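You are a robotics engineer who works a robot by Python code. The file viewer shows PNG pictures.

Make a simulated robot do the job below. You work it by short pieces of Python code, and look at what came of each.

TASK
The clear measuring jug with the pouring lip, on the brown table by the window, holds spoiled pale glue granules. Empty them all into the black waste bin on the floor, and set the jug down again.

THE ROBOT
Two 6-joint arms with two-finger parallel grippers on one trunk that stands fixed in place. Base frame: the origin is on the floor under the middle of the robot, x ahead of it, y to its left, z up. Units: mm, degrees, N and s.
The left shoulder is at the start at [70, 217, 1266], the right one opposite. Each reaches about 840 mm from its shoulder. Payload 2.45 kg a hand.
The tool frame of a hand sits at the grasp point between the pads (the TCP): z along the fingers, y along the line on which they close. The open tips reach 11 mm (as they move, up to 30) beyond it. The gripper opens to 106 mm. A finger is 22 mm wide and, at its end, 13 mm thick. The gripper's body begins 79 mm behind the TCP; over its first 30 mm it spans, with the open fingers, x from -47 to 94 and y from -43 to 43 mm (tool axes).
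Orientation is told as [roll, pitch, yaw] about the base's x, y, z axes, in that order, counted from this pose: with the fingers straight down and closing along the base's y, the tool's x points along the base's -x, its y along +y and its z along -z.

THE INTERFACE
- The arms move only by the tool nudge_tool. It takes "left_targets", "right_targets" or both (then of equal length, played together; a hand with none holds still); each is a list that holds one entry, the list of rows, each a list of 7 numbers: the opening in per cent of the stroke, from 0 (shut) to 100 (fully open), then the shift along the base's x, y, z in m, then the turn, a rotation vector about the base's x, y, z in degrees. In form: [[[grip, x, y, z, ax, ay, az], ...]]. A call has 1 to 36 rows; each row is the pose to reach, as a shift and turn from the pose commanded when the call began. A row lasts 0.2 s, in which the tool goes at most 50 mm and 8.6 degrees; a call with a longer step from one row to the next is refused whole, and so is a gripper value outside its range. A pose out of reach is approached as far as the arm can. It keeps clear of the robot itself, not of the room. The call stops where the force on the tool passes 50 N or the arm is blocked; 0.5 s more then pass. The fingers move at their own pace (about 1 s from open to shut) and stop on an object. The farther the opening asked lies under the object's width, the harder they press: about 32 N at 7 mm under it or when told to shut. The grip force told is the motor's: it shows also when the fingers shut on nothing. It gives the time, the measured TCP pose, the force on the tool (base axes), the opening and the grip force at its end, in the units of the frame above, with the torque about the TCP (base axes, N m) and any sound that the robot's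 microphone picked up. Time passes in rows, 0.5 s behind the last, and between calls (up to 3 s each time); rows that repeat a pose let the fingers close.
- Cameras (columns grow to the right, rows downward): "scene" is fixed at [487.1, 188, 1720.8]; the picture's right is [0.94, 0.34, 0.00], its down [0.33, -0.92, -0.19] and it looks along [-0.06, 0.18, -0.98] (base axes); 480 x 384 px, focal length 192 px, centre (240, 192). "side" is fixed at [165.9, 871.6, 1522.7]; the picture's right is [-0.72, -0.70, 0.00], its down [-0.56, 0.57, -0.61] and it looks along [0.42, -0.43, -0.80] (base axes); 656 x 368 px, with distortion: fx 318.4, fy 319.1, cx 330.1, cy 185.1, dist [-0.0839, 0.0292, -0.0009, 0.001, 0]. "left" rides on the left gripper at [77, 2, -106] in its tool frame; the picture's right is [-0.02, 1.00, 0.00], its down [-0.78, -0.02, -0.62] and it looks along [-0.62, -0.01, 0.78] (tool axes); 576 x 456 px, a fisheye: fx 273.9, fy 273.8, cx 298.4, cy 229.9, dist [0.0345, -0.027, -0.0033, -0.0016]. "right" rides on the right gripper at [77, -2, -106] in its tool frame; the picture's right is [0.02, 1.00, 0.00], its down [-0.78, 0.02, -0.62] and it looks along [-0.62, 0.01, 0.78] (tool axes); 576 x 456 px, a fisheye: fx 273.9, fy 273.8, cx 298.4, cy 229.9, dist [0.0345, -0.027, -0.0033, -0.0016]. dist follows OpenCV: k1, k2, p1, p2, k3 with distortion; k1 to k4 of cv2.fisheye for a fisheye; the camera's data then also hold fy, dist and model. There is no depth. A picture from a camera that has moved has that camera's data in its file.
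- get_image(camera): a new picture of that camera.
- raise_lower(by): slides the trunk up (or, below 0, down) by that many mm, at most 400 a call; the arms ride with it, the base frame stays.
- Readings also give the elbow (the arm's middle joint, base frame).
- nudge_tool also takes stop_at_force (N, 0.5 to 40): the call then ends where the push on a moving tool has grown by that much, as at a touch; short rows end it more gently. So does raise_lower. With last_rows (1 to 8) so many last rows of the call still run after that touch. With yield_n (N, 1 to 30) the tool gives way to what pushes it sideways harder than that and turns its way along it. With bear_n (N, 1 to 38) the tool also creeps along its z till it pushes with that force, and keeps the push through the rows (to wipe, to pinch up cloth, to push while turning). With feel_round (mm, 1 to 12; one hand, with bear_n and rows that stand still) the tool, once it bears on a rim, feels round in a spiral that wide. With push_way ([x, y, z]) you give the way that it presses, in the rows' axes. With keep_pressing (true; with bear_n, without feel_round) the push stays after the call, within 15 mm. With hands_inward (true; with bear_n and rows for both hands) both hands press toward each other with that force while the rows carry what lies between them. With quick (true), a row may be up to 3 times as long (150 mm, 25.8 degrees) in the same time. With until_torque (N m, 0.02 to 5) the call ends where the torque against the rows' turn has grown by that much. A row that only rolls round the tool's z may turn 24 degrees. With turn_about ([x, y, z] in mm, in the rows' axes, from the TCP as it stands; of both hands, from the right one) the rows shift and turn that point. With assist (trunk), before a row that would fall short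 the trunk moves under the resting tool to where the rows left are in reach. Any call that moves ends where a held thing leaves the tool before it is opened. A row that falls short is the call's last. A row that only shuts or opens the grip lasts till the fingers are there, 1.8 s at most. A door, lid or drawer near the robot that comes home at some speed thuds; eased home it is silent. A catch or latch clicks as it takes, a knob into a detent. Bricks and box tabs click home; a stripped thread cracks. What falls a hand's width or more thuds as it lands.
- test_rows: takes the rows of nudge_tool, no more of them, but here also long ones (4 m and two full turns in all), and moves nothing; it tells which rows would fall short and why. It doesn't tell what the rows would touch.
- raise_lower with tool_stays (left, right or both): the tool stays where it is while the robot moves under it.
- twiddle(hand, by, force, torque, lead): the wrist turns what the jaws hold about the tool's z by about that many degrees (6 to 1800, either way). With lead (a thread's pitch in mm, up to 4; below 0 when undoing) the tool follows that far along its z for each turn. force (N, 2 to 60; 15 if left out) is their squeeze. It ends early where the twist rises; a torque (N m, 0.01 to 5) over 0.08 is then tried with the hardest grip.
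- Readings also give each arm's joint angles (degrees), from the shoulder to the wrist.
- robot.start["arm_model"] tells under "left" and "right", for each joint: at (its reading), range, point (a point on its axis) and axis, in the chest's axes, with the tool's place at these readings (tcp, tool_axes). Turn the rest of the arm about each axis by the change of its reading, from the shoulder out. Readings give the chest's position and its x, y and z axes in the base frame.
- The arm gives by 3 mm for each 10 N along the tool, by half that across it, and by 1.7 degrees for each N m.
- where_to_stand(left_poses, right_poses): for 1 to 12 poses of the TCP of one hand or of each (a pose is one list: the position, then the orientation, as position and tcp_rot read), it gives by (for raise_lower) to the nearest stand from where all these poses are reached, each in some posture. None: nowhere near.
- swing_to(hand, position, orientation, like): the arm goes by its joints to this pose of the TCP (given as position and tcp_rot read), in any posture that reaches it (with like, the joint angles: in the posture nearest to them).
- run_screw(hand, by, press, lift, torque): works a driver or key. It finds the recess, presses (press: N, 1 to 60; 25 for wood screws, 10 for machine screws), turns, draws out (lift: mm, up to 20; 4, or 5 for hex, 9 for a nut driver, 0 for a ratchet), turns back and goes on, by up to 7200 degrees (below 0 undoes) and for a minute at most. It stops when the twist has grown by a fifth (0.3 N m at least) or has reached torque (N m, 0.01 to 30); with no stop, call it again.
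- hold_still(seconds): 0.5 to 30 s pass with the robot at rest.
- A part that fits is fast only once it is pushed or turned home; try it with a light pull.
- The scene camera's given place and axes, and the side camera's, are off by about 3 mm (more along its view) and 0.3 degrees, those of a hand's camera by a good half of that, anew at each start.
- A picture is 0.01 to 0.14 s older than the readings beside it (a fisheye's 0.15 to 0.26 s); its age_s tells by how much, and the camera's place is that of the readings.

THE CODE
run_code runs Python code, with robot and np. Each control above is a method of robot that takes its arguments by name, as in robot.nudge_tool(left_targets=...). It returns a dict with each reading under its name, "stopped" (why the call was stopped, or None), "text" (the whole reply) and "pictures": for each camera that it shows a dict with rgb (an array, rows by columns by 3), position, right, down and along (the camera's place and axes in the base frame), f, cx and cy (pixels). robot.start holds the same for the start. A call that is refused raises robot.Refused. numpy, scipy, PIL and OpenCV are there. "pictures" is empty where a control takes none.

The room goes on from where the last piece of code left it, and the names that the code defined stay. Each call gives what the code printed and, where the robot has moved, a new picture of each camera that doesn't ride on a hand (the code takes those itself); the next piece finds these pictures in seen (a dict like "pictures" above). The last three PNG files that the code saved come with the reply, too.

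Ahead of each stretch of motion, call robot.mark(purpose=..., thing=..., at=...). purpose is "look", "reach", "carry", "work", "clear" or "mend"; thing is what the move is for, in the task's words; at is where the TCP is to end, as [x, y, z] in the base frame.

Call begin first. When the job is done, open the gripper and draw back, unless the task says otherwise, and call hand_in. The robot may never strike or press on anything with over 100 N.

Request:
begin()

```text
The code runs in /workdir/runs/start0.
time_s: 0.0
left_position: [531.1, 216.1, 899.7]
left_tcp_rot: [0.1, 0.2, 0.0]
left_wrist_force: [-0.3, 0.0, 0.8]
left_wrist_torque: [0.0, 0.02, -0.01]
left_grip_width: 106.2
left_grip_force: 0.1
left_joint angles: [25.1, 0.0, 0.0, 89.8, 0.0, -114.8, 0.0]
left_elbow: [220.0, 214.7, 1010.6]
right_position: [641.9, -217.1, 900.0]
right_tcp_rot: [0.0, 0.2, -0.1]
right_wrist_force: [0.0, 0.2, -0.4]
right_wrist_torque: [-0.01, 0.02, 0.02]
right_grip_width: 105.9
right_grip_force: 0.2
right_joint angles: [49.1, 0.0, 0.0, 50.7, 0.0, -99.7, 0.0]
right_elbow: [312.1, -217.4, 1093.2]
trunk travel left (down, up): [-739.0, 201.0]
chest position: [4.1, 0.5, 1265.7]
chest axes: [[1.0, 0.0, -0.0037], [0.0, 1.0, 0.0], [0.0037, 0.0, 1.0]]
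at 0 s; pictures: scene, side
```

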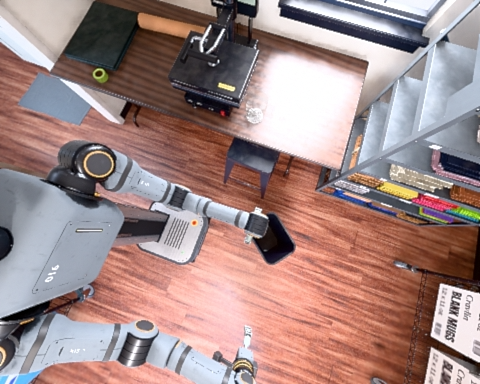

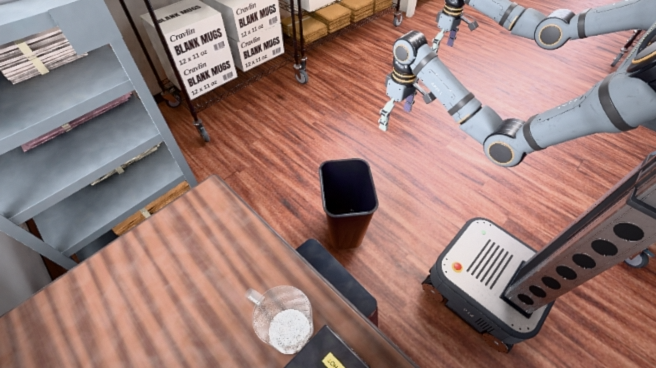

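```python
from PIL import Image
import cv2
print(robot.start.keys())
P=robot.start['pictures']
for k,v in P.items(): print(k,{a:b for a,b in v.items() if a!='rgb'})
def crop(p,box,s,name):
    im=Image.fromarray(np.asarray(p['rgb']).astype(np.uint8)).crop(box)
    im=im.resize((im.width*s,im.height*s),Image.BICUBIC); im.save(name)
crop(P['side'],(230,260,350,368),8,'a.png')
crop(P['scene'],(215,80,295,150),12,'b.png')
print(robot.start['arm_model'])
L=robot.get_image(camera='left')
print(L['text'])
Image.fromarray(L['pictures']['left']['rgb']).save('c.png')
```

```text
dict_keys(['stopped', 'text', 'time_s', 'left_position', 'left_tcp_rot', 'left_wrist_force', 'left_wrist_torque', 'left_grip_width', 'left_grip_force', 'left_joint angles', 'left_elbow', 'right_position', 'right_tcp_rot', 'right_wrist_force', 'right_wrist_torque', 'right_grip_width', 'right_grip_force', 'right_joint angles', 'right_elbow', 'trunk travel left (down, up)', 'chest position', 'chest axes', 'pictures', 'arm_model'])
scene {'position': array([ 487.1,  188. , 1720.8]), 'right': array([0.9413, 0.3375, 0.    ]), 'down': array([ 0.3315, -0.9246, -0.1876]), 'along': array([-0.0633,  0.1766, -0.9822]), 'f': 192.3, 'cx': 240.0, 'cy': 192.0, 'age_s': 0.105}
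right {'position': array([ 565.6, -218.4, 1007.2]), 'right': array([-0.0221,  0.9998, -0.0014]), 'down': array([0.7836, 0.0182, 0.621 ]), 'along': array([ 0.6208,  0.0126, -0.7839]), 'f': 273.9, 'cx': 298.4, 'cy': 229.9, 'fy': 273.8, 'dist': array([ 0.0345, -0.027 , -0.0033, -0.0016]), 'model': 'fisheye', 'age_s': 0.201}
left {'position': array([ 455.8,  218.1, 1006.4]), 'right': array([ 2.160e-02,  9.998e-01, -6.000e-04]), 'down': array([ 0.7842, -0.0166,  0.6203]), 'along': array([ 0.6201, -0.0138, -0.7844]), 'f': 273.9, 'cx': 298.4, 'cy': 229.9, 'fy': 273.8, 'dist': array([ 0.0345, -0.027 , -0.0033, -0.0016]), 'model': 'fisheye', 'age_s': 0.159}
side {'position': array([ 165.9,  871.6, 1522.7]), 'right': array([-0.7155, -0.6986,  0.    ]), 'down': array([-0.5559,  0.5694, -0.6055]), 'along': array([ 0.423 , -0.4333, -0.7958]), 'f': 318.4, 'cx': 330.1, 'cy': 185.1, 'fy': 319.1, 'dist': array([-0.0839,  0.0292, -0.0009,  0.001 ,  0.    ]), 'model': 'radial', 'age_s': 0.123}
{'left': {'at': [25.15, 0.0, 0.0, 89.78, 0.0, -114.78, 0.0], 'range': [[-66.0, 170.0], [-23.0, 147.0], [0.0, 0.0], [2.0, 144.0], [-164.0, 164.0], [-115.0, 55.0], [-172.0, 172.0]], 'point': [[65.3, 147.6, 0.7], [65.3, 216.6, 0.7], [103.6, 216.7, -80.0], [219.5, 216.7, -255.6], [325.5, 216.7, -238.5], [524.0, 216.7, -145.4], [524.3, 216.7, -200.4]], 'axis': [[0.0, -1.0, 0.0], [0.9036, 0.0, 0.4283], [0.0, 0.0, 0.0], [0.0, -1.0, 0.0], [-0.9052, 0.0, -0.4249], [0.0, -1.0, -0.0001], [-0.0064, -0.0001, 1.0]], 'slides': [False, False, False, False, False, False, False], 'tcp': [525.3, 216.7, -362.3], 'tool_axes': [[-1.0, 0.0, -0.0064], [0.0, 1.0, 0.0001], [0.0064, 0.0001, -1.0]]}, 'right': {'at': [49.12, 0.0, 0.0, 50.68, -0.01, -99.66, 0.0], 'range': [[-66.0, 170.0], [-23.0, 147.0], [0.0, 0.0], [2.0, 144.0],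 [-164.0, 164.0], [-115.0, 55.0], [-172.0, 172.0]], 'point': [[65.3, -147.7, 0.7], [65.3, -216.7, 0.7], [133.1, -216.7, -57.5], [310.3, -216.7, -170.8], [417.1, -216.7, -182.0], [633.0, -216.7, -143.9], [633.3, -216.7, -198.9]], 'axis': [[0.0, -1.0, 0.0], [-0.6517, 0.0, -0.7585], [0.0, 0.0, 0.0], [0.0, -1.0, 0.0], [0.9848, 0.0, 0.174], [0.0, -1.0, 0.0001], [0.0063, -0.0001, -1.0]], 'slides': [False, False, False, False, False, False, False], 'tcp': [634.3, -216.7, -360.9], 'tool_axes': [[-1.0, 0.0001, -0.0063], [0.0001, 1.0, -0.0001], [0.0063, -0.0001, -1.0]]}}
taken
at 0 s; pictures: a.png, b.png, c.png
```

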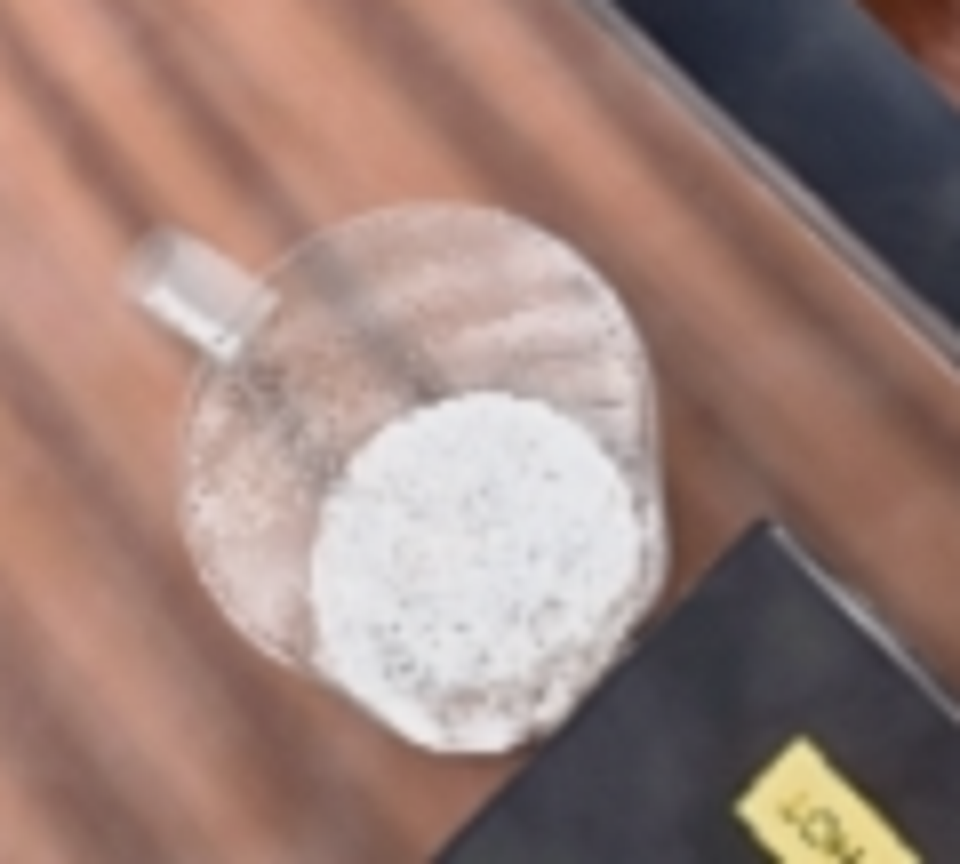

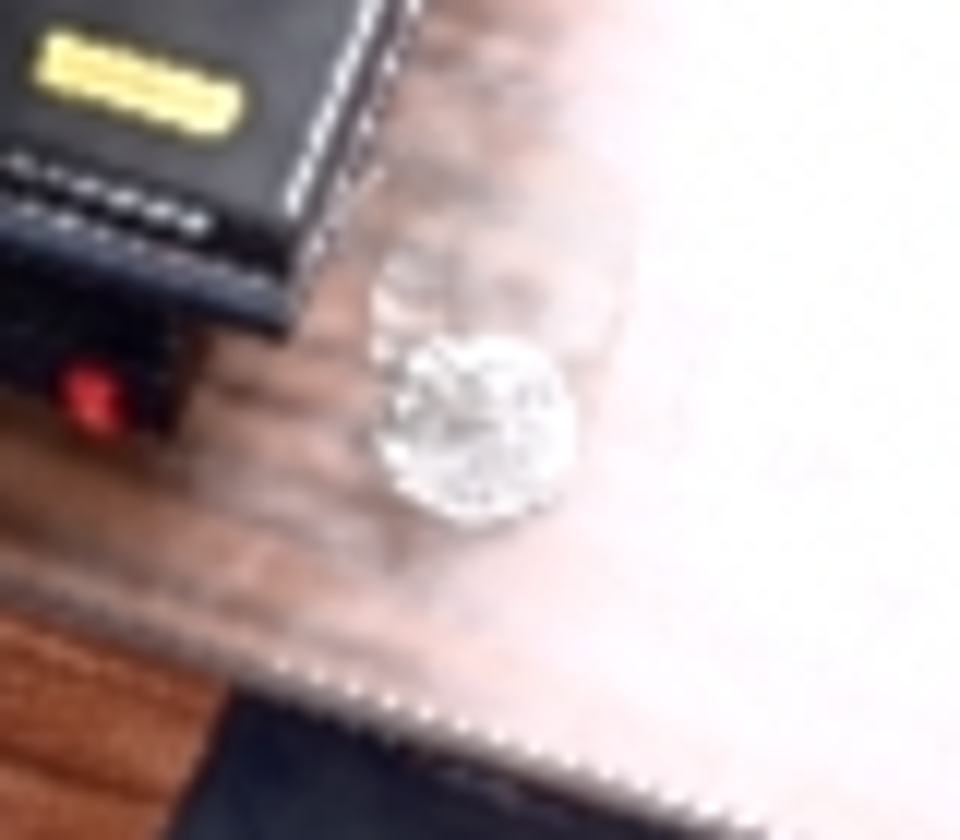

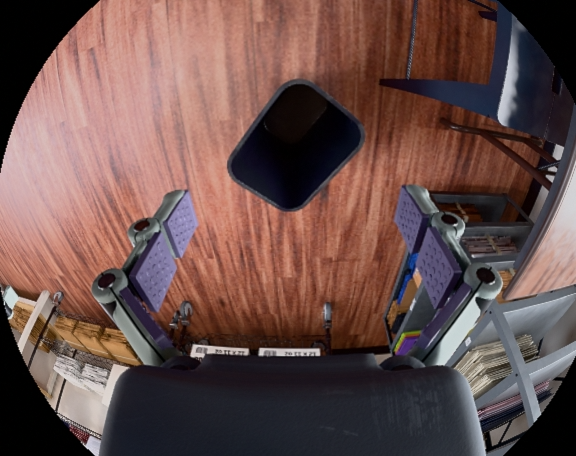

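```python
def ray(p,u,v):
    K=np.array([[p['f'],0,p['cx']],[0,p.get('fy',p['f']),p['cy']],[0,0,1.]])
    pt=np.array([[[u,v]]],float)
    m=p.get('model')
    if m=='fisheye': x,y=cv2.fisheye.undistortPoints(pt,K,np.array(p['dist'],float))[0,0]
    elif m=='radial': x,y=cv2.undistortPointsIter(pt,K,np.array(p['dist'],float),None,None,(3,50,1e-9))[0,0]
    else: x,y=(u-p['cx'])/p['f'],(v-p['cy'])/p['f']
    d=np.array(p['along'])+x*np.array(p['right'])+y*np.array(p['down'])
    return np.array(p['position'],float),d/np.linalg.norm(d)
def proj(p,X):
    X=np.atleast_2d(np.array(X,float))-p['position']
    c=np.stack([X@p['right'],X@p['down'],X@p['along']],1)
    K=np.array([[p['f'],0,p['cx']],[0,p.get('fy',p['f']),p['cy']],[0,0,1.]])
    m=p.get('model')
    if m=='fisheye':
        r=np.hypot(c[:,0],c[:,1]); th=np.arctan2(r,c[:,2]); k=p['dist']
        td=th*(1+k[0]*th**2+k[1]*th**4+k[2]*th**6+k[3]*th**8)
        return np.stack([K[0,0]*td*c[:,0]/r+K[0,2],K[1,1]*td*c[:,1]/r+K[1,2]],1)
    d=np.array(p['dist'],float) if m=='radial' else np.zeros(5)
    return cv2.projectPoints(c,np.zeros(3),np.zeros(3),K,d)[0][:,0]
def onz(p,u,v,z):
    o,d=ray(p,u,v); return o+d*(z-o[2])/d[2]
def tri(*obs):
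    A=np.zeros((3,3));b=np.zeros(3);rs=[]
    for p,u,v in obs:
        o,d=ray(p,u,v);M=np.eye(3)-np.outer(d,d);A+=M;b+=M@o;rs.append((o,M))
    X=np.linalg.solve(A,b)
    return X.round(1),[round(float(np.linalg.norm(M@(X-o))),1) for o,M in rs]
np.set_printoptions(suppress=True,precision=2)
SC,SD,LF=P['scene'],P['side'],P['left']
crop(SC,(140,0,380,280),4,'a.png')
crop(SD,(180,140,440,368),4,'b.png')
crop(LF,(200,60,400,230),5,'c.png')
print('gran',tri((SC,215+478/12-.5,80+430/12-.5),(SD,230+478/8-.5,260+560/8-.5)))
```

```text
gran (array([353.8, 811.7, 732. ]), [3.8, 3.8])
at 0 s; pictures: a.png, b.png, c.png
```

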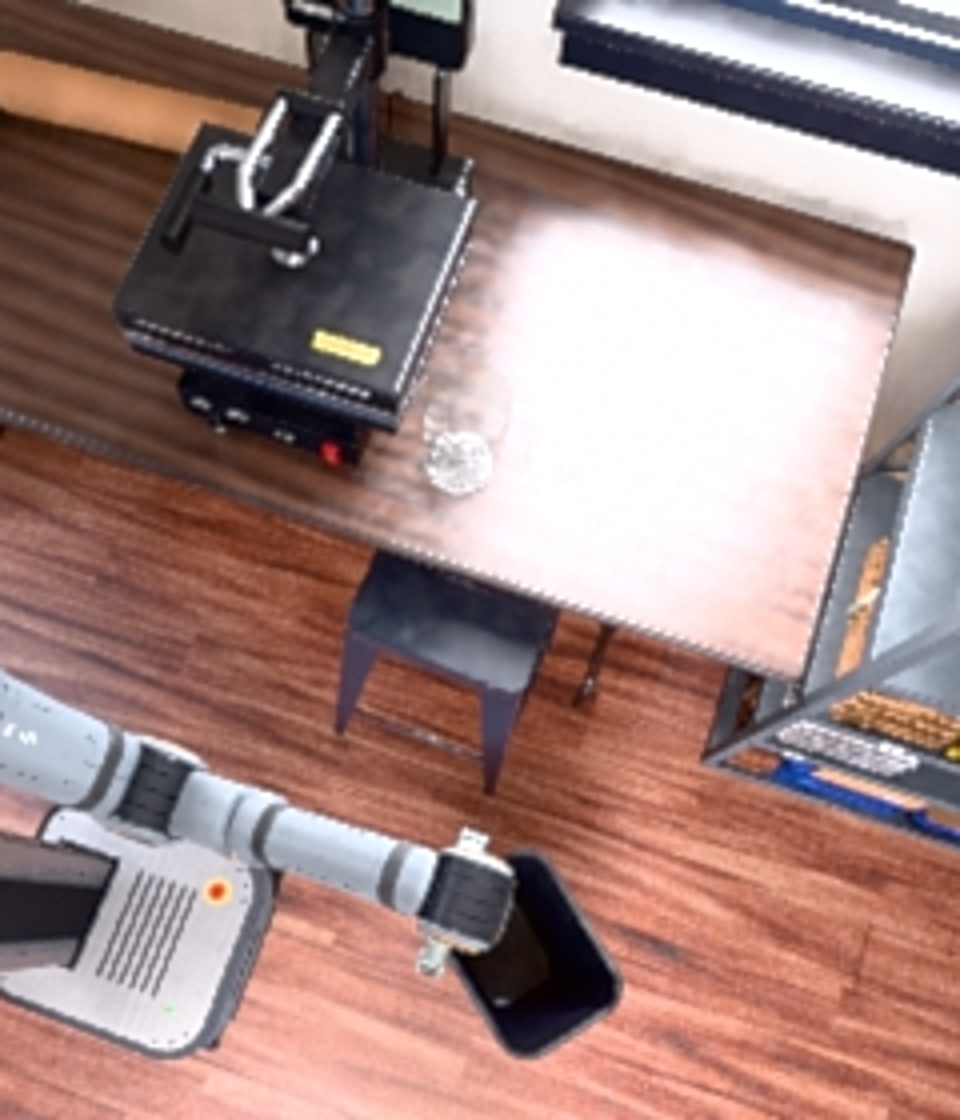

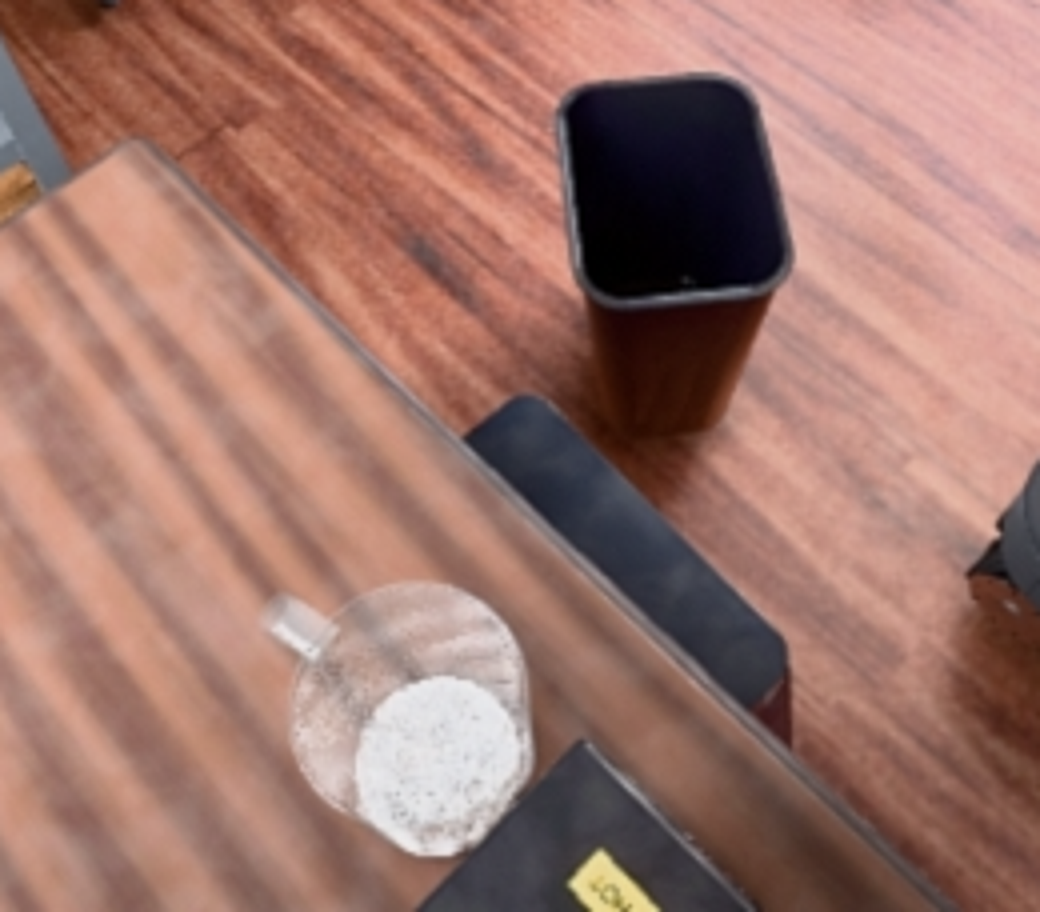

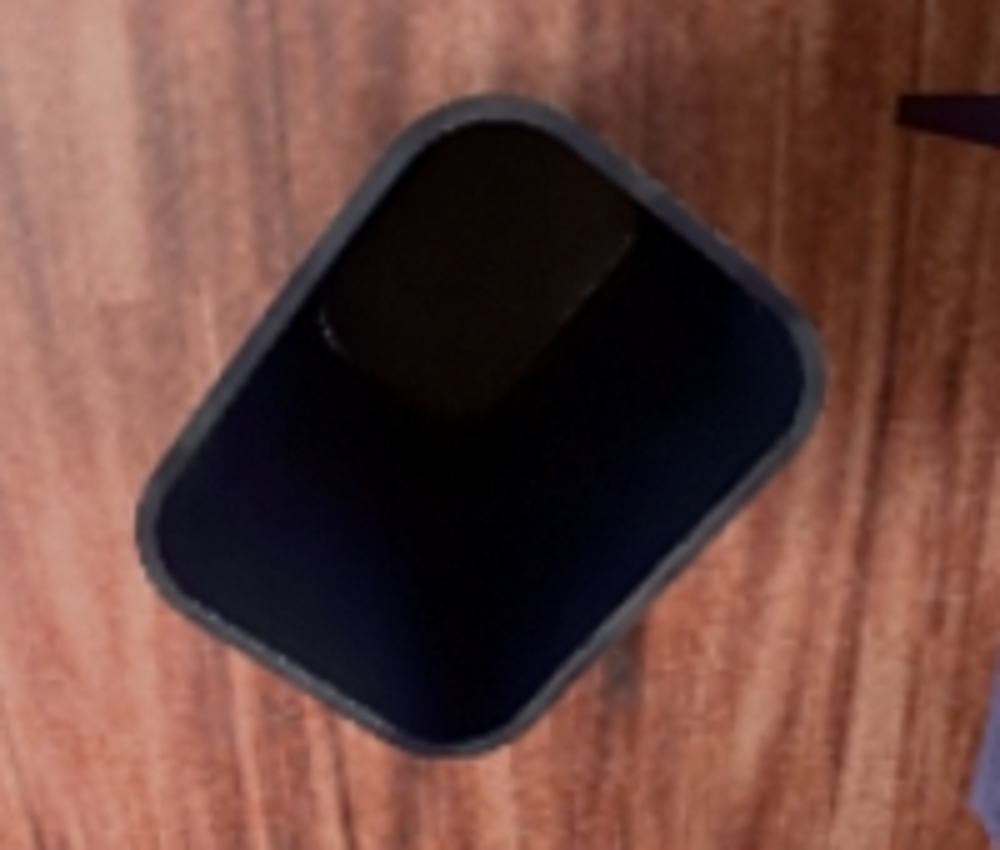

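```python
a=lambda u,v:(SC,140+u/4-.5,v/4-.5)
b=lambda u,v:(SD,180+u/4-.5,140+v/4-.5)
c=lambda u,v:(LF,200+u/5-.5,60+v/5-.5)
print('table corner',tri(a(803,678),b(137,143)))
print('table corner',tri(a(803,678),b(137,143),(LF,505,299)))
print('press corner',tri(a(397,395),b(582,742)))
print('label',tri(a(380,355),b(603,851)))
print('stool',tri(a(517,690),b(527,398)))
print('bin')
print(tri(c(150,550),b(742,82),a(515,1052)))
print(tri(c(460,750),b(570,92),a(620,990)))
print(tri(c(815,375),b(598,297),a(530,853)))
print(tri(c(495,105),b(783,280)))
for z in (700,720,740):
  print(z,[onz(*b(*q),z) for q in [(137,143),(460,450),(900,880)]],[onz(*a(*q),z) for q in [(803,678),(400,548),(0,410)]])
# averaging of pictures
def avg(cam,n=8):
    ims=[robot.get_image(camera=cam)['pictures'][cam] for i in range(n)]
    p=dict(ims[-1]);p['rgb']=np.mean([i['rgb'].astype(float) for i in ims],0);return p
SC=avg('scene');SD=avg('side')
im=SC['rgb'][90:135,235:285]
g=255*(np.clip(im/255,0,1)**3)
Image.fromarray(g.astype(np.uint8)).resize((1000,900),Image.BICUBIC).save('a.png')
crop(SD,(235,275,325,365),11,'b.png')
```

```text
table corner (array([892.8, 672.1, 719.8]), [1.4, 1.4])
table corner (array([891.7, 672.5, 720.2]), [1.5, 1.8, 1.6])
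press corner (array([274.3, 771.1, 891.8]), [2.5, 2.5])
label (array([236.5, 802.1, 906.8]), [2.2, 2.2])
stool (array([541.6, 566.7, 601.6]), [5.3, 5.3])
bin
(array([735.1,  48.1, 415.4]), [2.9, 5.9, 3.8])
(array([869.3, 195.1, 404.5]), [7.4, 9.0, 4.1])
(array([661.5, 365. , 390.8]), [1.6, 4.3, 3.1])
(array([536.3, 217.1, 396.3]), [2.4, 2.4])
700 [array([912.34, 667.65, 700.  ]), array([510.03, 662.51, 700.  ]), array([121.44, 668.43, 700.  ])] [array([899.53, 680.59, 700.  ]), array([309.55, 674.8 , 700.  ]), array([-323.69,  682.13,  700.  ])]
720 [array([894.19, 672.61, 720.  ]), array([501.66, 667.6 , 720.  ]), array([122.52, 673.37, 720.  ])] [array([891.45, 670.94, 720.  ]), array([313.03, 665.26, 720.  ]), array([-307.8 ,  672.45,  720.  ])]
740 [array([876.05, 677.57, 740.  ]), array([493.3 , 672.68, 740.  ]), array([123.6 , 678.31, 740.  ])] [array([883.37, 661.28, 740.  ]), array([316.5 , 655.73, 740.  ]), array([-291.92,  662.77,  740.  ])]
at 0 s; pictures: a.png, b.png
```

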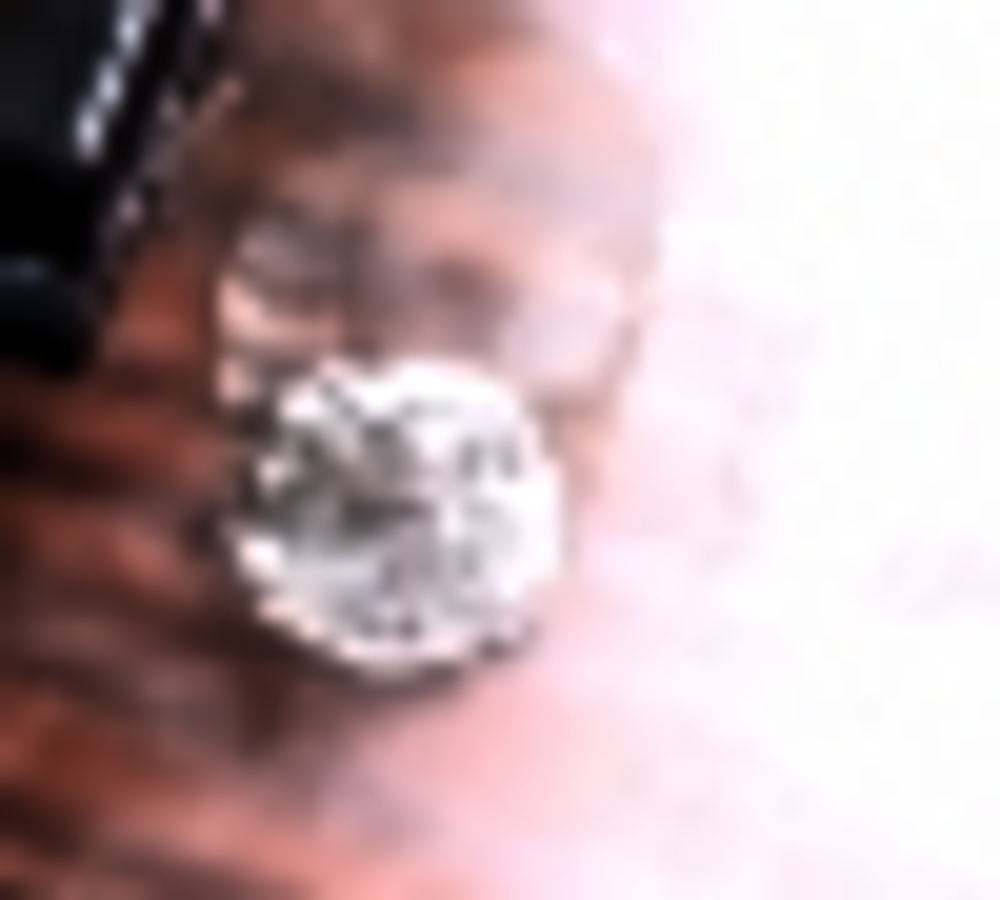

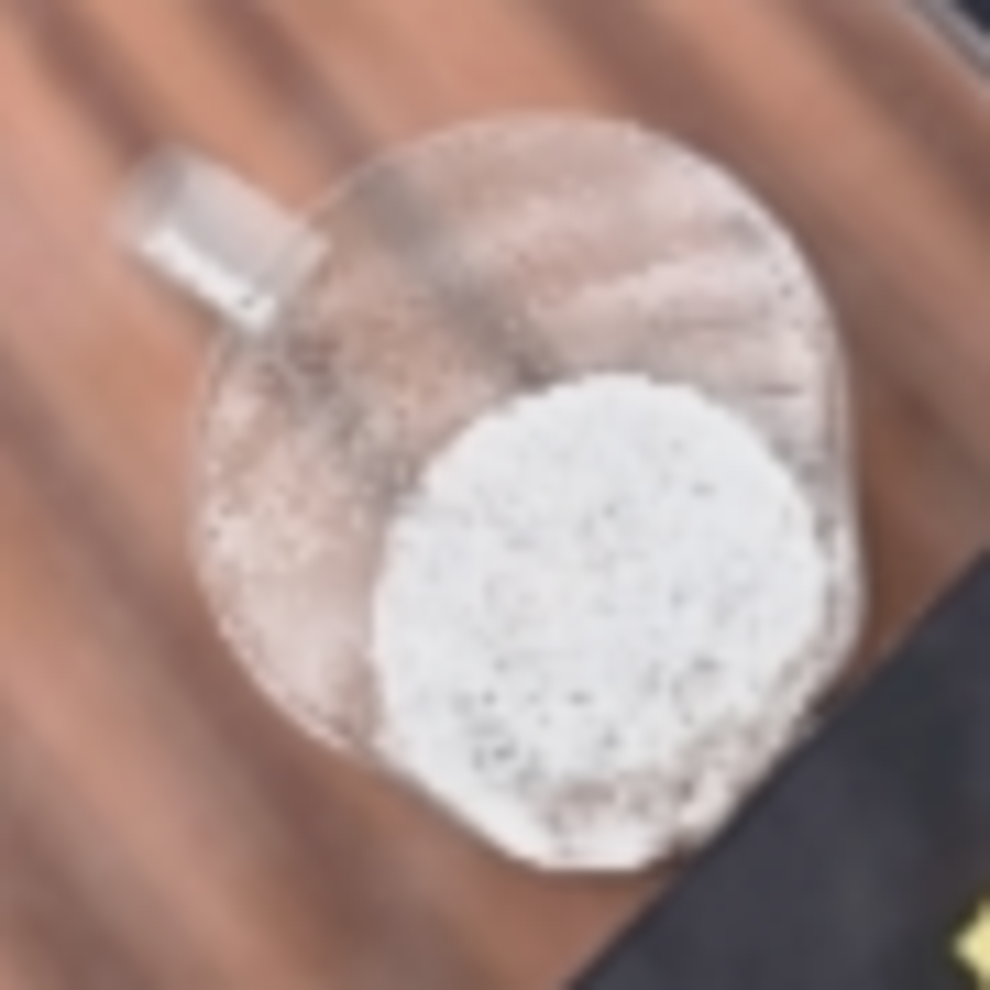

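```python
s=lambda u,v:(SD,235+u/11-.5,275+v/11-.5)
def circ(pts):
    pts=np.array(pts)[:,:2];A=np.c_[2*pts,np.ones(len(pts))];x=np.linalg.lstsq(A,(pts**2).sum(1),rcond=None)[0]
    r=np.sqrt(x[2]+x[0]**2+x[1]**2);return x[:2],round(r,1),(np.linalg.norm(pts-x[:2],axis=1)-r).round(1)
rim=[(195,500),(215,400),(340,185),(430,130),(550,112),(680,150),(780,235),(840,350),(225,630),(300,722)]
gr=[(375,620),(410,495),(500,410),(620,375),(740,420),(810,510),(825,580),(390,730),(460,820),(580,870),(680,850)]
for z in (720,730,740,750,760): print('gr',z,circ([onz(*s(*q),z) for q in gr[:8]]))
for z in (830,840,850,860,870,880,890):
    print('rim',z,circ([onz(*s(*q),z) for q in rim]))
    print('   handle',[onz(*s(*q),z)[:2] for q in [(110,220),(175,145),(325,245),(260,330)]])
t=lambda u,v:(SC,235+u/20-.5,90+v/20-.5)
g2=[(565,510),(520,400),(420,357),(300,390),(225,520),(280,620),(400,675),(520,620)]
for z in (720,730,740,750,760): print('gr',z,circ([onz(*t(*q),z) for q in g2]))
for z in (830,850,870,890): print(z,onz(*t(220,290),z),onz(*t(660,240),z))
```

```text
gr 720 (array([360.16, 813.35]), np.float64(49.5), array([-0.7,  0. , -0.4,  0.6, -0. ,  0.1, -0.3,  0.7]))
gr 730 (array([357.74, 814.08]), np.float64(48.9), array([-0.7,  0. , -0.4,  0.6, -0. ,  0.1, -0.3,  0.7]))
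gr 740 (array([355.32, 814.8 ]), np.float64(48.3), array([-0.7,  0. , -0.4,  0.6, -0. ,  0.1, -0.3,  0.6]))
gr 750 (array([352.9 , 815.53]), np.float64(47.7), array([-0.7,  0. , -0.4,  0.6, -0. ,  0.1, -0.3,  0.6]))
gr 760 (array([350.48, 816.25]), np.float64(47.0), array([-0.7,  0. , -0.4,  0.6, -0. ,  0.1, -0.3,  0.6]))
rim 830 (array([368.03, 810.86]), np.float64(63.2), array([-0.3, -2.7,  0.1,  1.4,  1. , -0.4, -0.9, -0. ,  0.9,  0.9]))
   handle [array([458.15, 841.61]), array([461.14, 822.87]), array([423.71, 814.17]), array([419.66, 833.91])]
rim 840 (array([365.11, 811.74]), np.float64(62.3), array([-0.3, -2.7,  0.1,  1.4,  0.9, -0.4, -0.9, -0. ,  0.9,  0.9]))
   handle [array([453.93, 842.05]), array([456.88, 823.57]), array([419.99, 814.99]), array([416.  , 834.45])]
rim 850 (array([362.19, 812.61]), np.float64(61.4), array([-0.3, -2.7,  0.1,  1.4,  0.9, -0.4, -0.9, -0. ,  0.9,  0.9]))
   handle [array([449.71, 842.48]), array([452.62, 824.27]), array([416.27, 815.82]), array([412.34, 835.  ])]
rim 860 (array([359.27, 813.49]), np.float64(60.5), array([-0.3, -2.6,  0.1,  1.4,  0.9, -0.4, -0.9, -0. ,  0.9,  0.9]))
   handle [array([445.49, 842.91]), array([448.35, 824.98]), array([412.55, 816.65]), array([408.67, 835.54])]
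rim 870 (array([356.35, 814.37]), np.float64(59.5), array([-0.3, -2.6,  0.1,  1.3,  0.9, -0.4, -0.9, -0. ,  0.9,  0.8]))
   handle [array([441.27, 843.35]), array([444.09, 825.68]), array([408.83, 817.48]), array([405.01, 836.09])]
rim 880 (array([353.44, 815.24]), np.float64(58.6), array([-0.3, -2.6,  0.1,  1.3,  0.9, -0.4, -0.9, -0. ,  0.9,  0.8]))
   handle [array([437.05, 843.78]), array([439.83, 826.38]), array([405.1 , 818.31]), array([401.34, 836.63])]
rim 890 (array([350.52, 816.12]), np.float64(57.7), array([-0.3, -2.5,  0.1,  1.3,  0.9, -0.4, -0.9, -0. ,  0.9,  0.8]))
   handle [array([432.84, 844.21]), array([435.57, 827.09]), array([401.38, 819.14]), array([397.68, 837.17])]
gr 720 (array([348.85, 818.58]), np.float64(49.2), array([-1.3,  1.3,  0.8, -1.4,  0.6, -1. ,  1.9, -1. ]))
gr 730 (array([350.23, 812.28]), np.float64(48.7), array([-1.3,  1.3,  0.8, -1.4,  0.6, -1. ,  1.9, -1. ]))
gr 740 (array([351.61, 805.98]), np.float64(48.2), array([-1.3,  1.2,  0.8, -1.3,  0.6, -1. ,  1.8, -0.9]))
gr 750 (array([352.99, 799.68]), np.float64(47.7), array([-1.3,  1.2,  0.8, -1.3,  0.6, -1. ,  1.8, -0.9]))
gr 760 (array([354.37, 793.38]), np.float64(47.2), array([-1.2,  1.2,  0.8, -1.3,  0.6, -1. ,  1.8, -0.9]))
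830 [300.19 793.59 830.  ] [402.7 845.7 830. ]
850 [304.38 780.   850.  ] [404.59 830.93 850.  ]
870 [308.58 766.4  870.  ] [406.49 816.17 870.  ]
890 [312.78 752.8  890.  ] [408.38 801.4  890.  ]
at 0 s; pictures: none, as the robot has not moved
```

```python
from scipy.spatial.transform import Rotation as Rot, Slerp
from scipy.optimize import least_squares
AM=robot.start['arm_model']['left']
q0=np.array(AM['at']);PT=np.array(AM['point']);AX=np.array(AM['axis']);RG=np.array(AM['range'])
CA=np.array(robot.start['chest axes']).T; CP=np.array(robot.start['chest position'])
idx=[0,1,3,4,5,6]
def fk(q,dz=0,allp=False):
    R=np.eye(3);t=np.zeros(3);pts=[]
    for i in range(7):
        pts.append(R@PT[i]+t)
        if i==2: continue
        Ri=Rot.from_rotvec(AX[i]*np.radians(q[i]-q0[i])).as_matrix()
        t=t+R@(PT[i]-Ri@PT[i]);R=R@Ri
    c=CP+[0,0,dz]
    p=CA@(R@np.array(AM['tcp'])+t)+c;Rt=CA@R@np.array(AM['tool_axes']).T
    if allp: return p,Rt,np.array(pts)@CA.T+c
    return p,Rt
def ik(p,R,dz,qs):
    def f(x):
        q=np.zeros(7);q[idx]=x;pp,RR=fk(q,dz)
        return np.r_[pp-p,300*Rot.from_matrix(RR@R.T).as_rotvec()]
    x0=np.clip(np.array(qs,float)[idx],RG[idx,0]+.01,RG[idx,1]-.01)
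    r=least_squares(f,x0,bounds=(RG[idx,0],RG[idx,1]),max_nfev=60)
    q=np.zeros(7);q[idx]=r.x;return q,np.linalg.norm(r.fun)
rng=np.random.default_rng(0)
def ikall(p,R,dz,n=14):
    out=[]
    for i in range(n):
        q,e=ik(p,R,dz,rng.uniform(RG[:,0],RG[:,1]))
        if e<1 and not any(np.abs(q-o).max()<2 for o in out): out.append(q)
    return out
R0=np.diag([-1.,1,-1])
def rpy2R(r): return Rot.from_euler('xyz',r,degrees=True).as_matrix()@R0
def R2rpy(R): return Rot.from_matrix(R@R0.T).as_euler('xyz',degrees=True)
def toolR(az,pit,up=1):
    a,p=np.radians([az,pit]);z=np.array([np.cos(a)*np.cos(p),np.sin(a)*np.cos(p),-np.sin(p)])
    x=up*np.array([np.cos(a)*np.sin(p),np.sin(a)*np.sin(p),np.cos(p)]);return np.c_[x,np.cross(z,x),z]
print(fk(q0))
G=np.array([438,832,815.])
for up in (1,-1):
 for pit in (0,15,30):
  for dz in (-200,-300,-400):
    print(up,pit,dz,[q.round(0) for q in ikall(G,toolR(103,pit,up),dz,8)])
```

```text
(array([528.06, 217.2 , 901.46]), array([[-1.,  0.,  0.],
       [ 0.,  1.,  0.],
       [-0.,  0., -1.]]))
1 0 -200 []
1 0 -300 [array([ 40.,  46.,   0.,  42., -55., -70., -92.])]
1 0 -400 [array([-58., 129.,   0.,  52.,  53., -73., -61.])]
1 15 -200 [array([ 45.,  43.,   0.,  28., -47., -64., -90.])]
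1 15 -300 [array([  42.,   50.,    0.,   47.,  -36.,  -75., -104.])]
1 15 -400 [array([  51.,   52.,    0.,   51.,  -37.,  -79., -116.]), array([-50., 128.,   0.,  51.,  66., -68., -73.])]
1 30 -200 [array([  47.,   47.,    0.,   31.,  -28.,  -68., -103.])]
1 30 -300 [array([-62., 128.,   0.,  44.,  88., -58., -80.])]
1 30 -400 [array([-49., 129.,   0.,  43.,  86., -64., -90.]), array([  65.,   51.,    0.,   43.,  -30.,  -82., -125.])]
-1 0 -200 []
-1 0 -300 [array([ 40.,  46.,   0.,  42., -55., -70.,  88.])]
-1 0 -400 [array([-58., 129.,   0.,  52.,  53., -73., 119.]), array([ 44.,  51.,   0.,  52., -50., -74.,  74.])]
-1 15 -200 [array([ 45.,  44.,   0.,  28., -47., -64.,  90.])]
-1 15 -300 [array([ 42.,  50.,   0.,  47., -36., -75.,  76.])]
-1 15 -400 [array([ 51.,  52.,   0.,  51., -37., -79.,  64.]), array([-50., 128.,   0.,  51.,  66., -68., 107.])]
-1 30 -200 [array([ 47.,  47.,   0.,  31., -28., -68.,  77.])]
-1 30 -300 [array([-62., 128.,   0.,  44.,  88., -58., 100.]), array([ 50.,  52.,   0.,  44., -23., -78.,  66.])]
-1 30 -400 [array([ 65.,  51.,   0.,  43., -30., -82.,  55.])]
at 0 s; pictures: none, as the robot has not moved
```

```python
def azv(a): a=np.radians(a);return np.array([np.cos(a),np.sin(a),0])
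Z=np.array([0,0,1.])
BIN=np.array([700,206,400.])
def pourpose(az,th,pit,lip,lipr=155,liph=50):
    Rp=Rot.from_rotvec(-np.radians(th)*azv(az)).as_matrix()
    off=Rp@(lipr*azv(az+90)+liph*Z)
    return lip-off,Rp@toolR(az,pit)
for pit in (10,20):
 for dz in (-330,-400):
  for az in (20,35,50):
    q=np.array([20,0,0,60,-60,-60,-120.]);print(pit,dz,az)
    for th,lz in ((0,640),(45,520),(90,430),(130,410)):
        p,R=pourpose(az,th,pit,np.r_[BIN[:2]-30*azv(az+90)[:2],lz]);q,e=ik(p,R,dz,q)
        print('   ',th,p.round(0),q.round(0),round(e,1))
```

```text
10 -330 20
    0 [763.  32. 590.] [  53.  -23.    0.    8. -117.  -44.  -64.] 14.3
    45 [760.  42. 594.] [  42.  -22.    0.   27. -122.  -34.  -22.] 0.0
    90 [727. 131. 585.] [  23.  -14.    0.   54. -136.  -22.   35.] 0.0
    130 [689. 235. 561.] [  16.   -3.    0.   57. -151.  -27.   99.] 0.0
10 -330 35
    0 [806.  54. 590.] [  55.  -23.    0.   11. -104.  -51.  -72.] 67.3
    45 [800.  63. 594.] [  54.  -22.    0.   11. -112.  -47.  -22.] 46.1
    90 [746. 140. 585.] [  40.  -16.    0.   25. -128.  -46.   33.] 0.0
    130 [682. 232. 561.] [  20.   -9.    0.   50. -134.  -42.   78.] 0.0
10 -330 50
    0 [842.  87. 590.] [ 58. -21.   0.  11. -96. -58. -74.] 118.5
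    45 [834.  94. 594.] [  57.  -20.    0.   11. -103.  -54.  -26.] 95.2
    90 [761. 155. 585.] [  51.  -17.    0.   11. -117.  -59.   30.] 34.3
    130 [676. 226. 561.] [  33.  -13.    0.   29. -126.  -63.   74.] 0.0
10 -400 20
    0 [763.  32. 590.] [  63.  -23.    0.    2. -112.  -45.  -66.] 27.9
    45 [760.  42. 594.] [  36.  -23.    0.   48. -101.  -27.  -49.] 17.9
    90 [727. 131. 585.] [  20.  -17.    0.   71. -102.  -15.   -4.] 0.0
    130 [689. 235. 561.] [  12.   -4.    0.   76. -128.  -16.   74.] 0.0
10 -400 35
    0 [806.  54. 590.] [  62.  -23.    0.    9. -100.  -52.  -77.] 45.9
    45 [800.  63. 594.] [  60.  -23.    0.   11. -106.  -49.  -28.] 20.3
    90 [746. 140. 585.] [  31.  -19.    0.   53. -113.  -37.    8.] 0.0
    130 [682. 232. 561.] [  15.  -11.    0.   70. -120.  -33.   58.] 0.0
10 -400 50
    0 [842.  87. 590.] [ 63. -22.   0.  11. -93. -61. -79.] 96.9
    45 [834.  94. 594.] [ 62. -22.   0.  11. -99. -57. -32.] 71.9
    90 [761. 155. 585.] [  56.  -19.    0.   11. -113.  -62.   24.] 5.5
    130 [676. 226. 561.] [  23.  -16.    0.   58. -120.  -53.   55.] 0.0
20 -330 20
    0 [763.  32. 590.] [  60.  -23.    0.    3. -100.  -41.  -75.] 10.2
    45 [760.  42. 594.] [ 34. -21.   0.  46. -90. -21. -57.] 0.0
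    90 [727. 131. 585.] [  21.  -10.    0.   58. -162.  -12.   63.] 0.0
    130 [689. 235. 561.] [  16.   -1.    0.   55. -164.  -31.  112.] 22.6
20 -330 35
    0 [806.  54. 590.] [ 58. -23.   0.  11. -90. -50. -82.] 58.5
    45 [800.  63. 594.] [  56.  -20.    0.   11. -105.  -39.  -27.] 23.4
    90 [746. 140. 585.] [  30.  -14.    0.   43. -132.  -30.   34.] 0.0
    130 [682. 232. 561.] [  20.   -6.    0.   46. -151.  -43.   95.] 0.0
20 -330 50
    0 [842.  87. 590.] [ 61. -21.   0.  11. -84. -57. -81.] 109.7
    45 [834.  94. 594.] [ 58. -19.   0.  11. -96. -47. -30.] 71.1
    90 [761. 155. 585.] [  49.  -15.    0.   11. -125.  -52.   36.] 12.7
    130 [676. 226. 561.] [  30.  -11.    0.   30. -138.  -61.   83.] 0.0
20 -400 20
    0 [763.  32. 590.] [  51.  -23.    0.   30.  -80.  -40. -104.] 35.6
    45 [760.  42. 594.] [ 32. -23.   0.  60. -61. -24. -90.] 7.9
    90 [727. 131. 585.] [ 18. -12.   0.  74. -61.  -4. -40.] 0.0
    130 [689. 235. 561.] [ 12.   0.   0.  71.  13.  20. -64.] 0.0
20 -400 35
    0 [806.  54. 590.] [ 65. -23.   0.   9. -84. -52. -87.] 39.4
    45 [800.  63. 594.] [ 56. -22.   0.  20. -94. -41. -42.] 0.0
    90 [746. 140. 585.] [  25.  -16.    0.   62. -108.  -23.    3.] 0.0
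    130 [682. 232. 561.] [  14.   -7.    0.   68. -140.  -30.   80.] 0.0
20 -400 50
    0 [842.  87. 590.] [ 66. -22.   0.  11. -81. -60. -86.] 90.3
    45 [834.  94. 594.] [ 64. -20.   0.  11. -91. -50. -37.] 48.5
    90 [761. 155. 585.] [  39.  -18.    0.   41. -113.  -44.   13.] 0.0
    130 [676. 226. 561.] [  19.  -13.    0.   59. -131.  -47.   66.] 0.0
at 0 s; pictures: none, as the robot has not moved
```

```python
cur=dict(p=np.array(robot.start['left_position']),R=rpy2R(robot.start['left_tcp_rot']),q=np.array(robot.start['left_joint angles']),dz=0)
def upd(r):
    cur.update(p=np.array(r['left_position']),R=rpy2R(r['left_tcp_rot']),q=np.array(r['left_joint angles']),dz=r['chest position'][2]-CP[2]);print(r['text'])
def rows_of(poses,grips,p0=None,Rs=None):
    p0=cur['p'] if p0 is None else p0;Rs=cur['R'] if Rs is None else Rs
    if np.isscalar(grips): grips=[grips]*len(poses)
    return [[float(g),*((p-p0)/1000).tolist(),*np.degrees(Rot.from_matrix(R@Rs.T).as_rotvec()).tolist()] for (p,R),g in zip(poses,grips)]
def ease(n,a=.25):
    t=(np.arange(n)+.5)/n;v=np.minimum(1,np.minimum(t,1-t)/a);return np.cumsum(v)/v.sum()
def line(p0,Ra,p1,Rb,n):
    rv=Rot.from_matrix(Rb@Ra.T).as_rotvec()
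    return [(p0+(p1-p0)*s_,Rot.from_rotvec(rv*s_).as_matrix()@Ra) for s_ in ease(n)]
def check(poses,dz=None,q=None,every=2):
    q=cur['q'] if q is None else q;dz=cur['dz'] if dz is None else dz
    for i,(p,R) in enumerate(poses):
        q,e=ik(p,R,dz,q)
        if i%every==0 or i==len(poses)-1: print(i,p.round(0),q.round(0),round(e,1),'elbow',fk(q,dz,True)[2][3].round(0))
    return q
A1=np.array([472,685,895.]);RA=toolR(103,20)
poses=line(cur['p'],cur['R'],A1,RA,20)
q=check(poses)
rows=rows_of(poses,100-70*ease(20))
print(rows[-1])
print(robot.test_rows(left_targets=[rows])['text'])
for dz in (-100,-200,-300,-350,-400):
    q,e=ik(A1,RA,dz,q);print(dz,q.round(0),e,fk(q,dz,True)[2][3].round(0))
```

```text
0 [531. 219. 900.] [  26.    0.    0.   88.   -0. -115.   -1.] 0.0 elbow [ 227.  218. 1012.]
2 [528. 244. 899.] [  27.    3.    0.   85.   -1. -115.   -6.] 7.8 elbow [ 232.  230. 1016.]
4 [521. 294. 899.] [  30.    7.    0.   78.   -4. -115.  -17.] 19.2 elbow [ 244.  251. 1026.]
6 [513. 357. 898.] [  34.   10.    0.   69.  -11. -115.  -31.] 19.8 elbow [ 256.  271. 1039.]
8 [505. 419. 898.] [  35.   14.    0.   66.  -19. -115.  -45.] 6.2 elbow [ 258.  289. 1045.]
10 [498. 482. 897.] [  34.   17.    0.   61.  -26. -111.  -58.] 0.0 elbow [ 255.  306. 1048.]
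12 [490. 544. 896.] [  34.   21.    0.   56.  -33. -103.  -68.] 0.0 elbow [ 250.  322. 1052.]
14 [482. 607. 896.] [ 33.  24.   0.  50. -39. -93. -76.] 0.0 elbow [ 242.  339. 1054.]
16 [476. 657. 895.] [ 32.  27.   0.  45. -44. -84. -80.] 0.0 elbow [ 236.  352. 1058.]
18 [472. 682. 895.] [ 32.  29.   0.  42. -47. -79. -82.] 0.0 elbow [ 235.  359. 1061.]
19 [472. 685. 895.] [ 32.  29.   0.  41. -47. -78. -82.] 0.0 elbow [ 234.  360. 1062.]
[30.0, -0.05910000000000002, 0.4689, -0.004700000000000045, 46.43311854551479, 58.524186333138445, -66.61362222631502]
left hand would fall short: row 3, 4, 5, 6, 7, 8, 9, 10, 11, 12, 13, 14, 15, 16, 17, 18 (row 3: joint 5 at its end (1 is at the shoulder); short by 16.0 mm and 3.0 degrees; another posture of the arm reaches the last pose; with assist the robot looks for a place from which the rows are in reach)
-100 [ 28.  35.   0.  63. -39. -90. -96.] 3.047021133683824e-13 [209. 388. 965.]
-200 [  32.   40.    0.   74.  -36.  -98. -107.] 2.9848366254492113e-12 [214. 409. 888.]
-300 [  42.   42.    0.   77.  -38. -102. -119.] 2.7317607615104556e-13 [238. 417. 821.]
-350 [  49.   42.    0.   76.  -41. -103. -126.] 2.9173561386906966e-13 [256. 415. 792.]
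-400 [  57.   40.    0.   73.  -45. -102. -132.] 3.5304449792736074e-13 [277. 408. 767.]
at 0 s; pictures: scene, side
```

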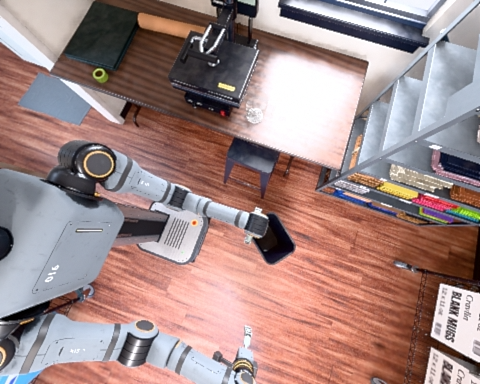

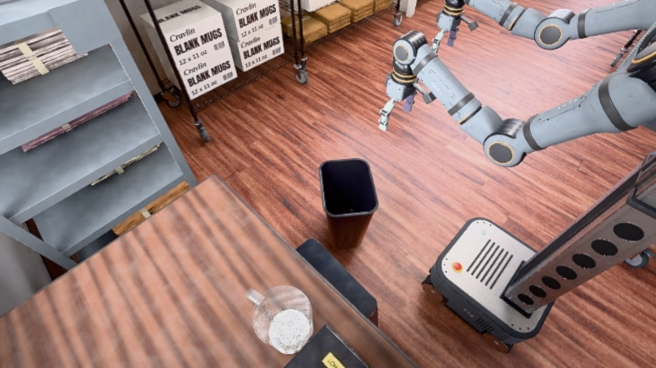

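```python
def jpath(p1,R1,n,qg,dz=None):
    dz=cur['dz'] if dz is None else dz
    qa=cur['q'].copy();pa,Ra=fk(qa,dz);dp=cur['p']-pa;dr=Rot.from_matrix(cur['R']@Ra.T).as_rotvec()
    qb,e=ik(p1,R1,dz,qg);assert e<1,e
    out=[]
    for s_ in ease(n):
        p,R=fk(qa+(qb-qa)*s_,dz);out.append((p+dp*(1-s_),Rot.from_rotvec(dr*(1-s_)).as_matrix()@R))
    return out
poses=jpath(A1,RA,20,[32,29,0,41,-47,-78,-82])
check(poses)
rows=rows_of(poses,100-70*ease(20))
print(robot.test_rows(left_targets=[rows])['text'])
```

```text
0 [532. 219. 898.] [  26.   -0.    0.   88.   -1. -114.   -1.] 0.0 elbow [ 226.  217. 1011.]
2 [536. 242. 888.] [  26.    1.    0.   86.   -3. -112.   -5.] 0.0 elbow [ 228.  225. 1012.]
4 [542. 292. 872.] [  27.    5.    0.   80.   -8. -108.  -14.] 0.0 elbow [ 231.  241. 1015.]
6 [543. 356. 857.] [  28.    8.    0.   74.  -15. -103.  -24.] 0.0 elbow [ 233.  260. 1020.]
8 [539. 423. 851.] [ 29.  12.   0.  68. -21. -99. -35.] 0.0 elbow [ 236.  280. 1026.]
10 [530. 489. 852.] [ 30.  16.   0.  61. -27. -94. -46.] 0.0 elbow [ 237.  300. 1032.]
12 [516. 554. 859.] [ 31.  20.   0.  55. -33. -89. -57.] 0.0 elbow [ 237.  319. 1040.]
14 [498. 615. 873.] [ 31.  24.   0.  49. -40. -84. -68.] 0.0 elbow [ 237.  337. 1049.]
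16 [482. 661. 886.] [ 32.  27.   0.  44. -45. -80. -77.] 0.0 elbow [ 235.  352. 1057.]
18 [473. 682. 894.] [ 32.  29.   0.  41. -47. -78. -81.] 0.0 elbow [ 235.  359. 1061.]
19 [472. 685. 895.] [ 32.  29.   0.  41. -47. -78. -82.] 0.0 elbow [ 234.  360. 1062.]
every row is in reach
at 0 s; pictures: scene, side
```

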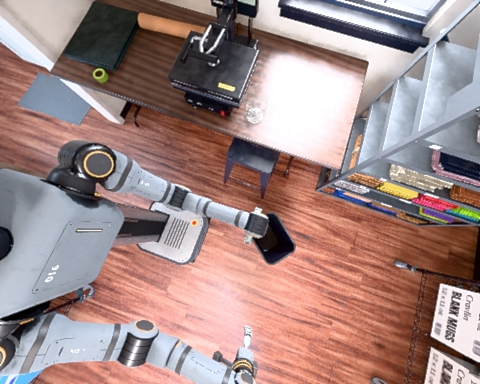

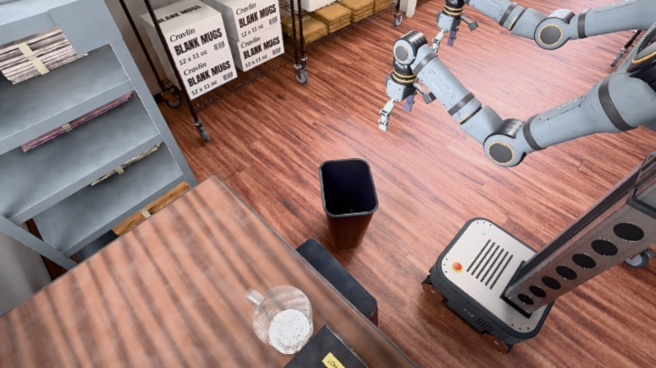

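```python
robot.mark(purpose='reach',thing='clear measuring jug',at=A1.tolist())
r=robot.nudge_tool(left_targets=[rows]);upd(r)
L1=avg('left',4)
crop(L1,(0,0,576,456),2,'a.png')
```

```text
time_s: 5.1
left_position: [470.5, 685.6, 893.3]
left_tcp_rot: [0.2, 69.7, -76.8]
left_wrist_force: [-0.3, 0.5, 0.6]
left_wrist_torque: [0.04, -0.01, 0.0]
left_grip_width: 32.2
left_grip_force: 0.0
left_joint angles: [30.5, 29.5, 0.0, 44.1, -45.7, -78.9, -82.3]
left_elbow: [227.1, 363.1, 1059.6]
right_position: [640.4, -216.5, 901.0]
right_tcp_rot: [-0.1, 0.2, -0.1]
right_wrist_force: [-0.4, 0.4, -0.5]
right_wrist_torque: [0.04, 0.0, 0.01]
right_grip_width: 105.9
right_grip_force: 0.1
right_joint angles: [49.2, 0.0, 0.0, 50.5, 0.0, -99.6, 0.0]
right_elbow: [315.0, -215.2, 1093.0]
left joints allow a turn about the tool's z of: [90.0, -250.0]
trunk travel left (down, up): [-739.0, 201.0]
chest position: [5.3, 0.5, 1265.4]
chest axes: [[1.0, 0.0, -0.0035], [0.0, 1.0, -0.0011], [0.0035, 0.0011, 1.0]]
at 5 s; pictures: scene, side, a.png
```

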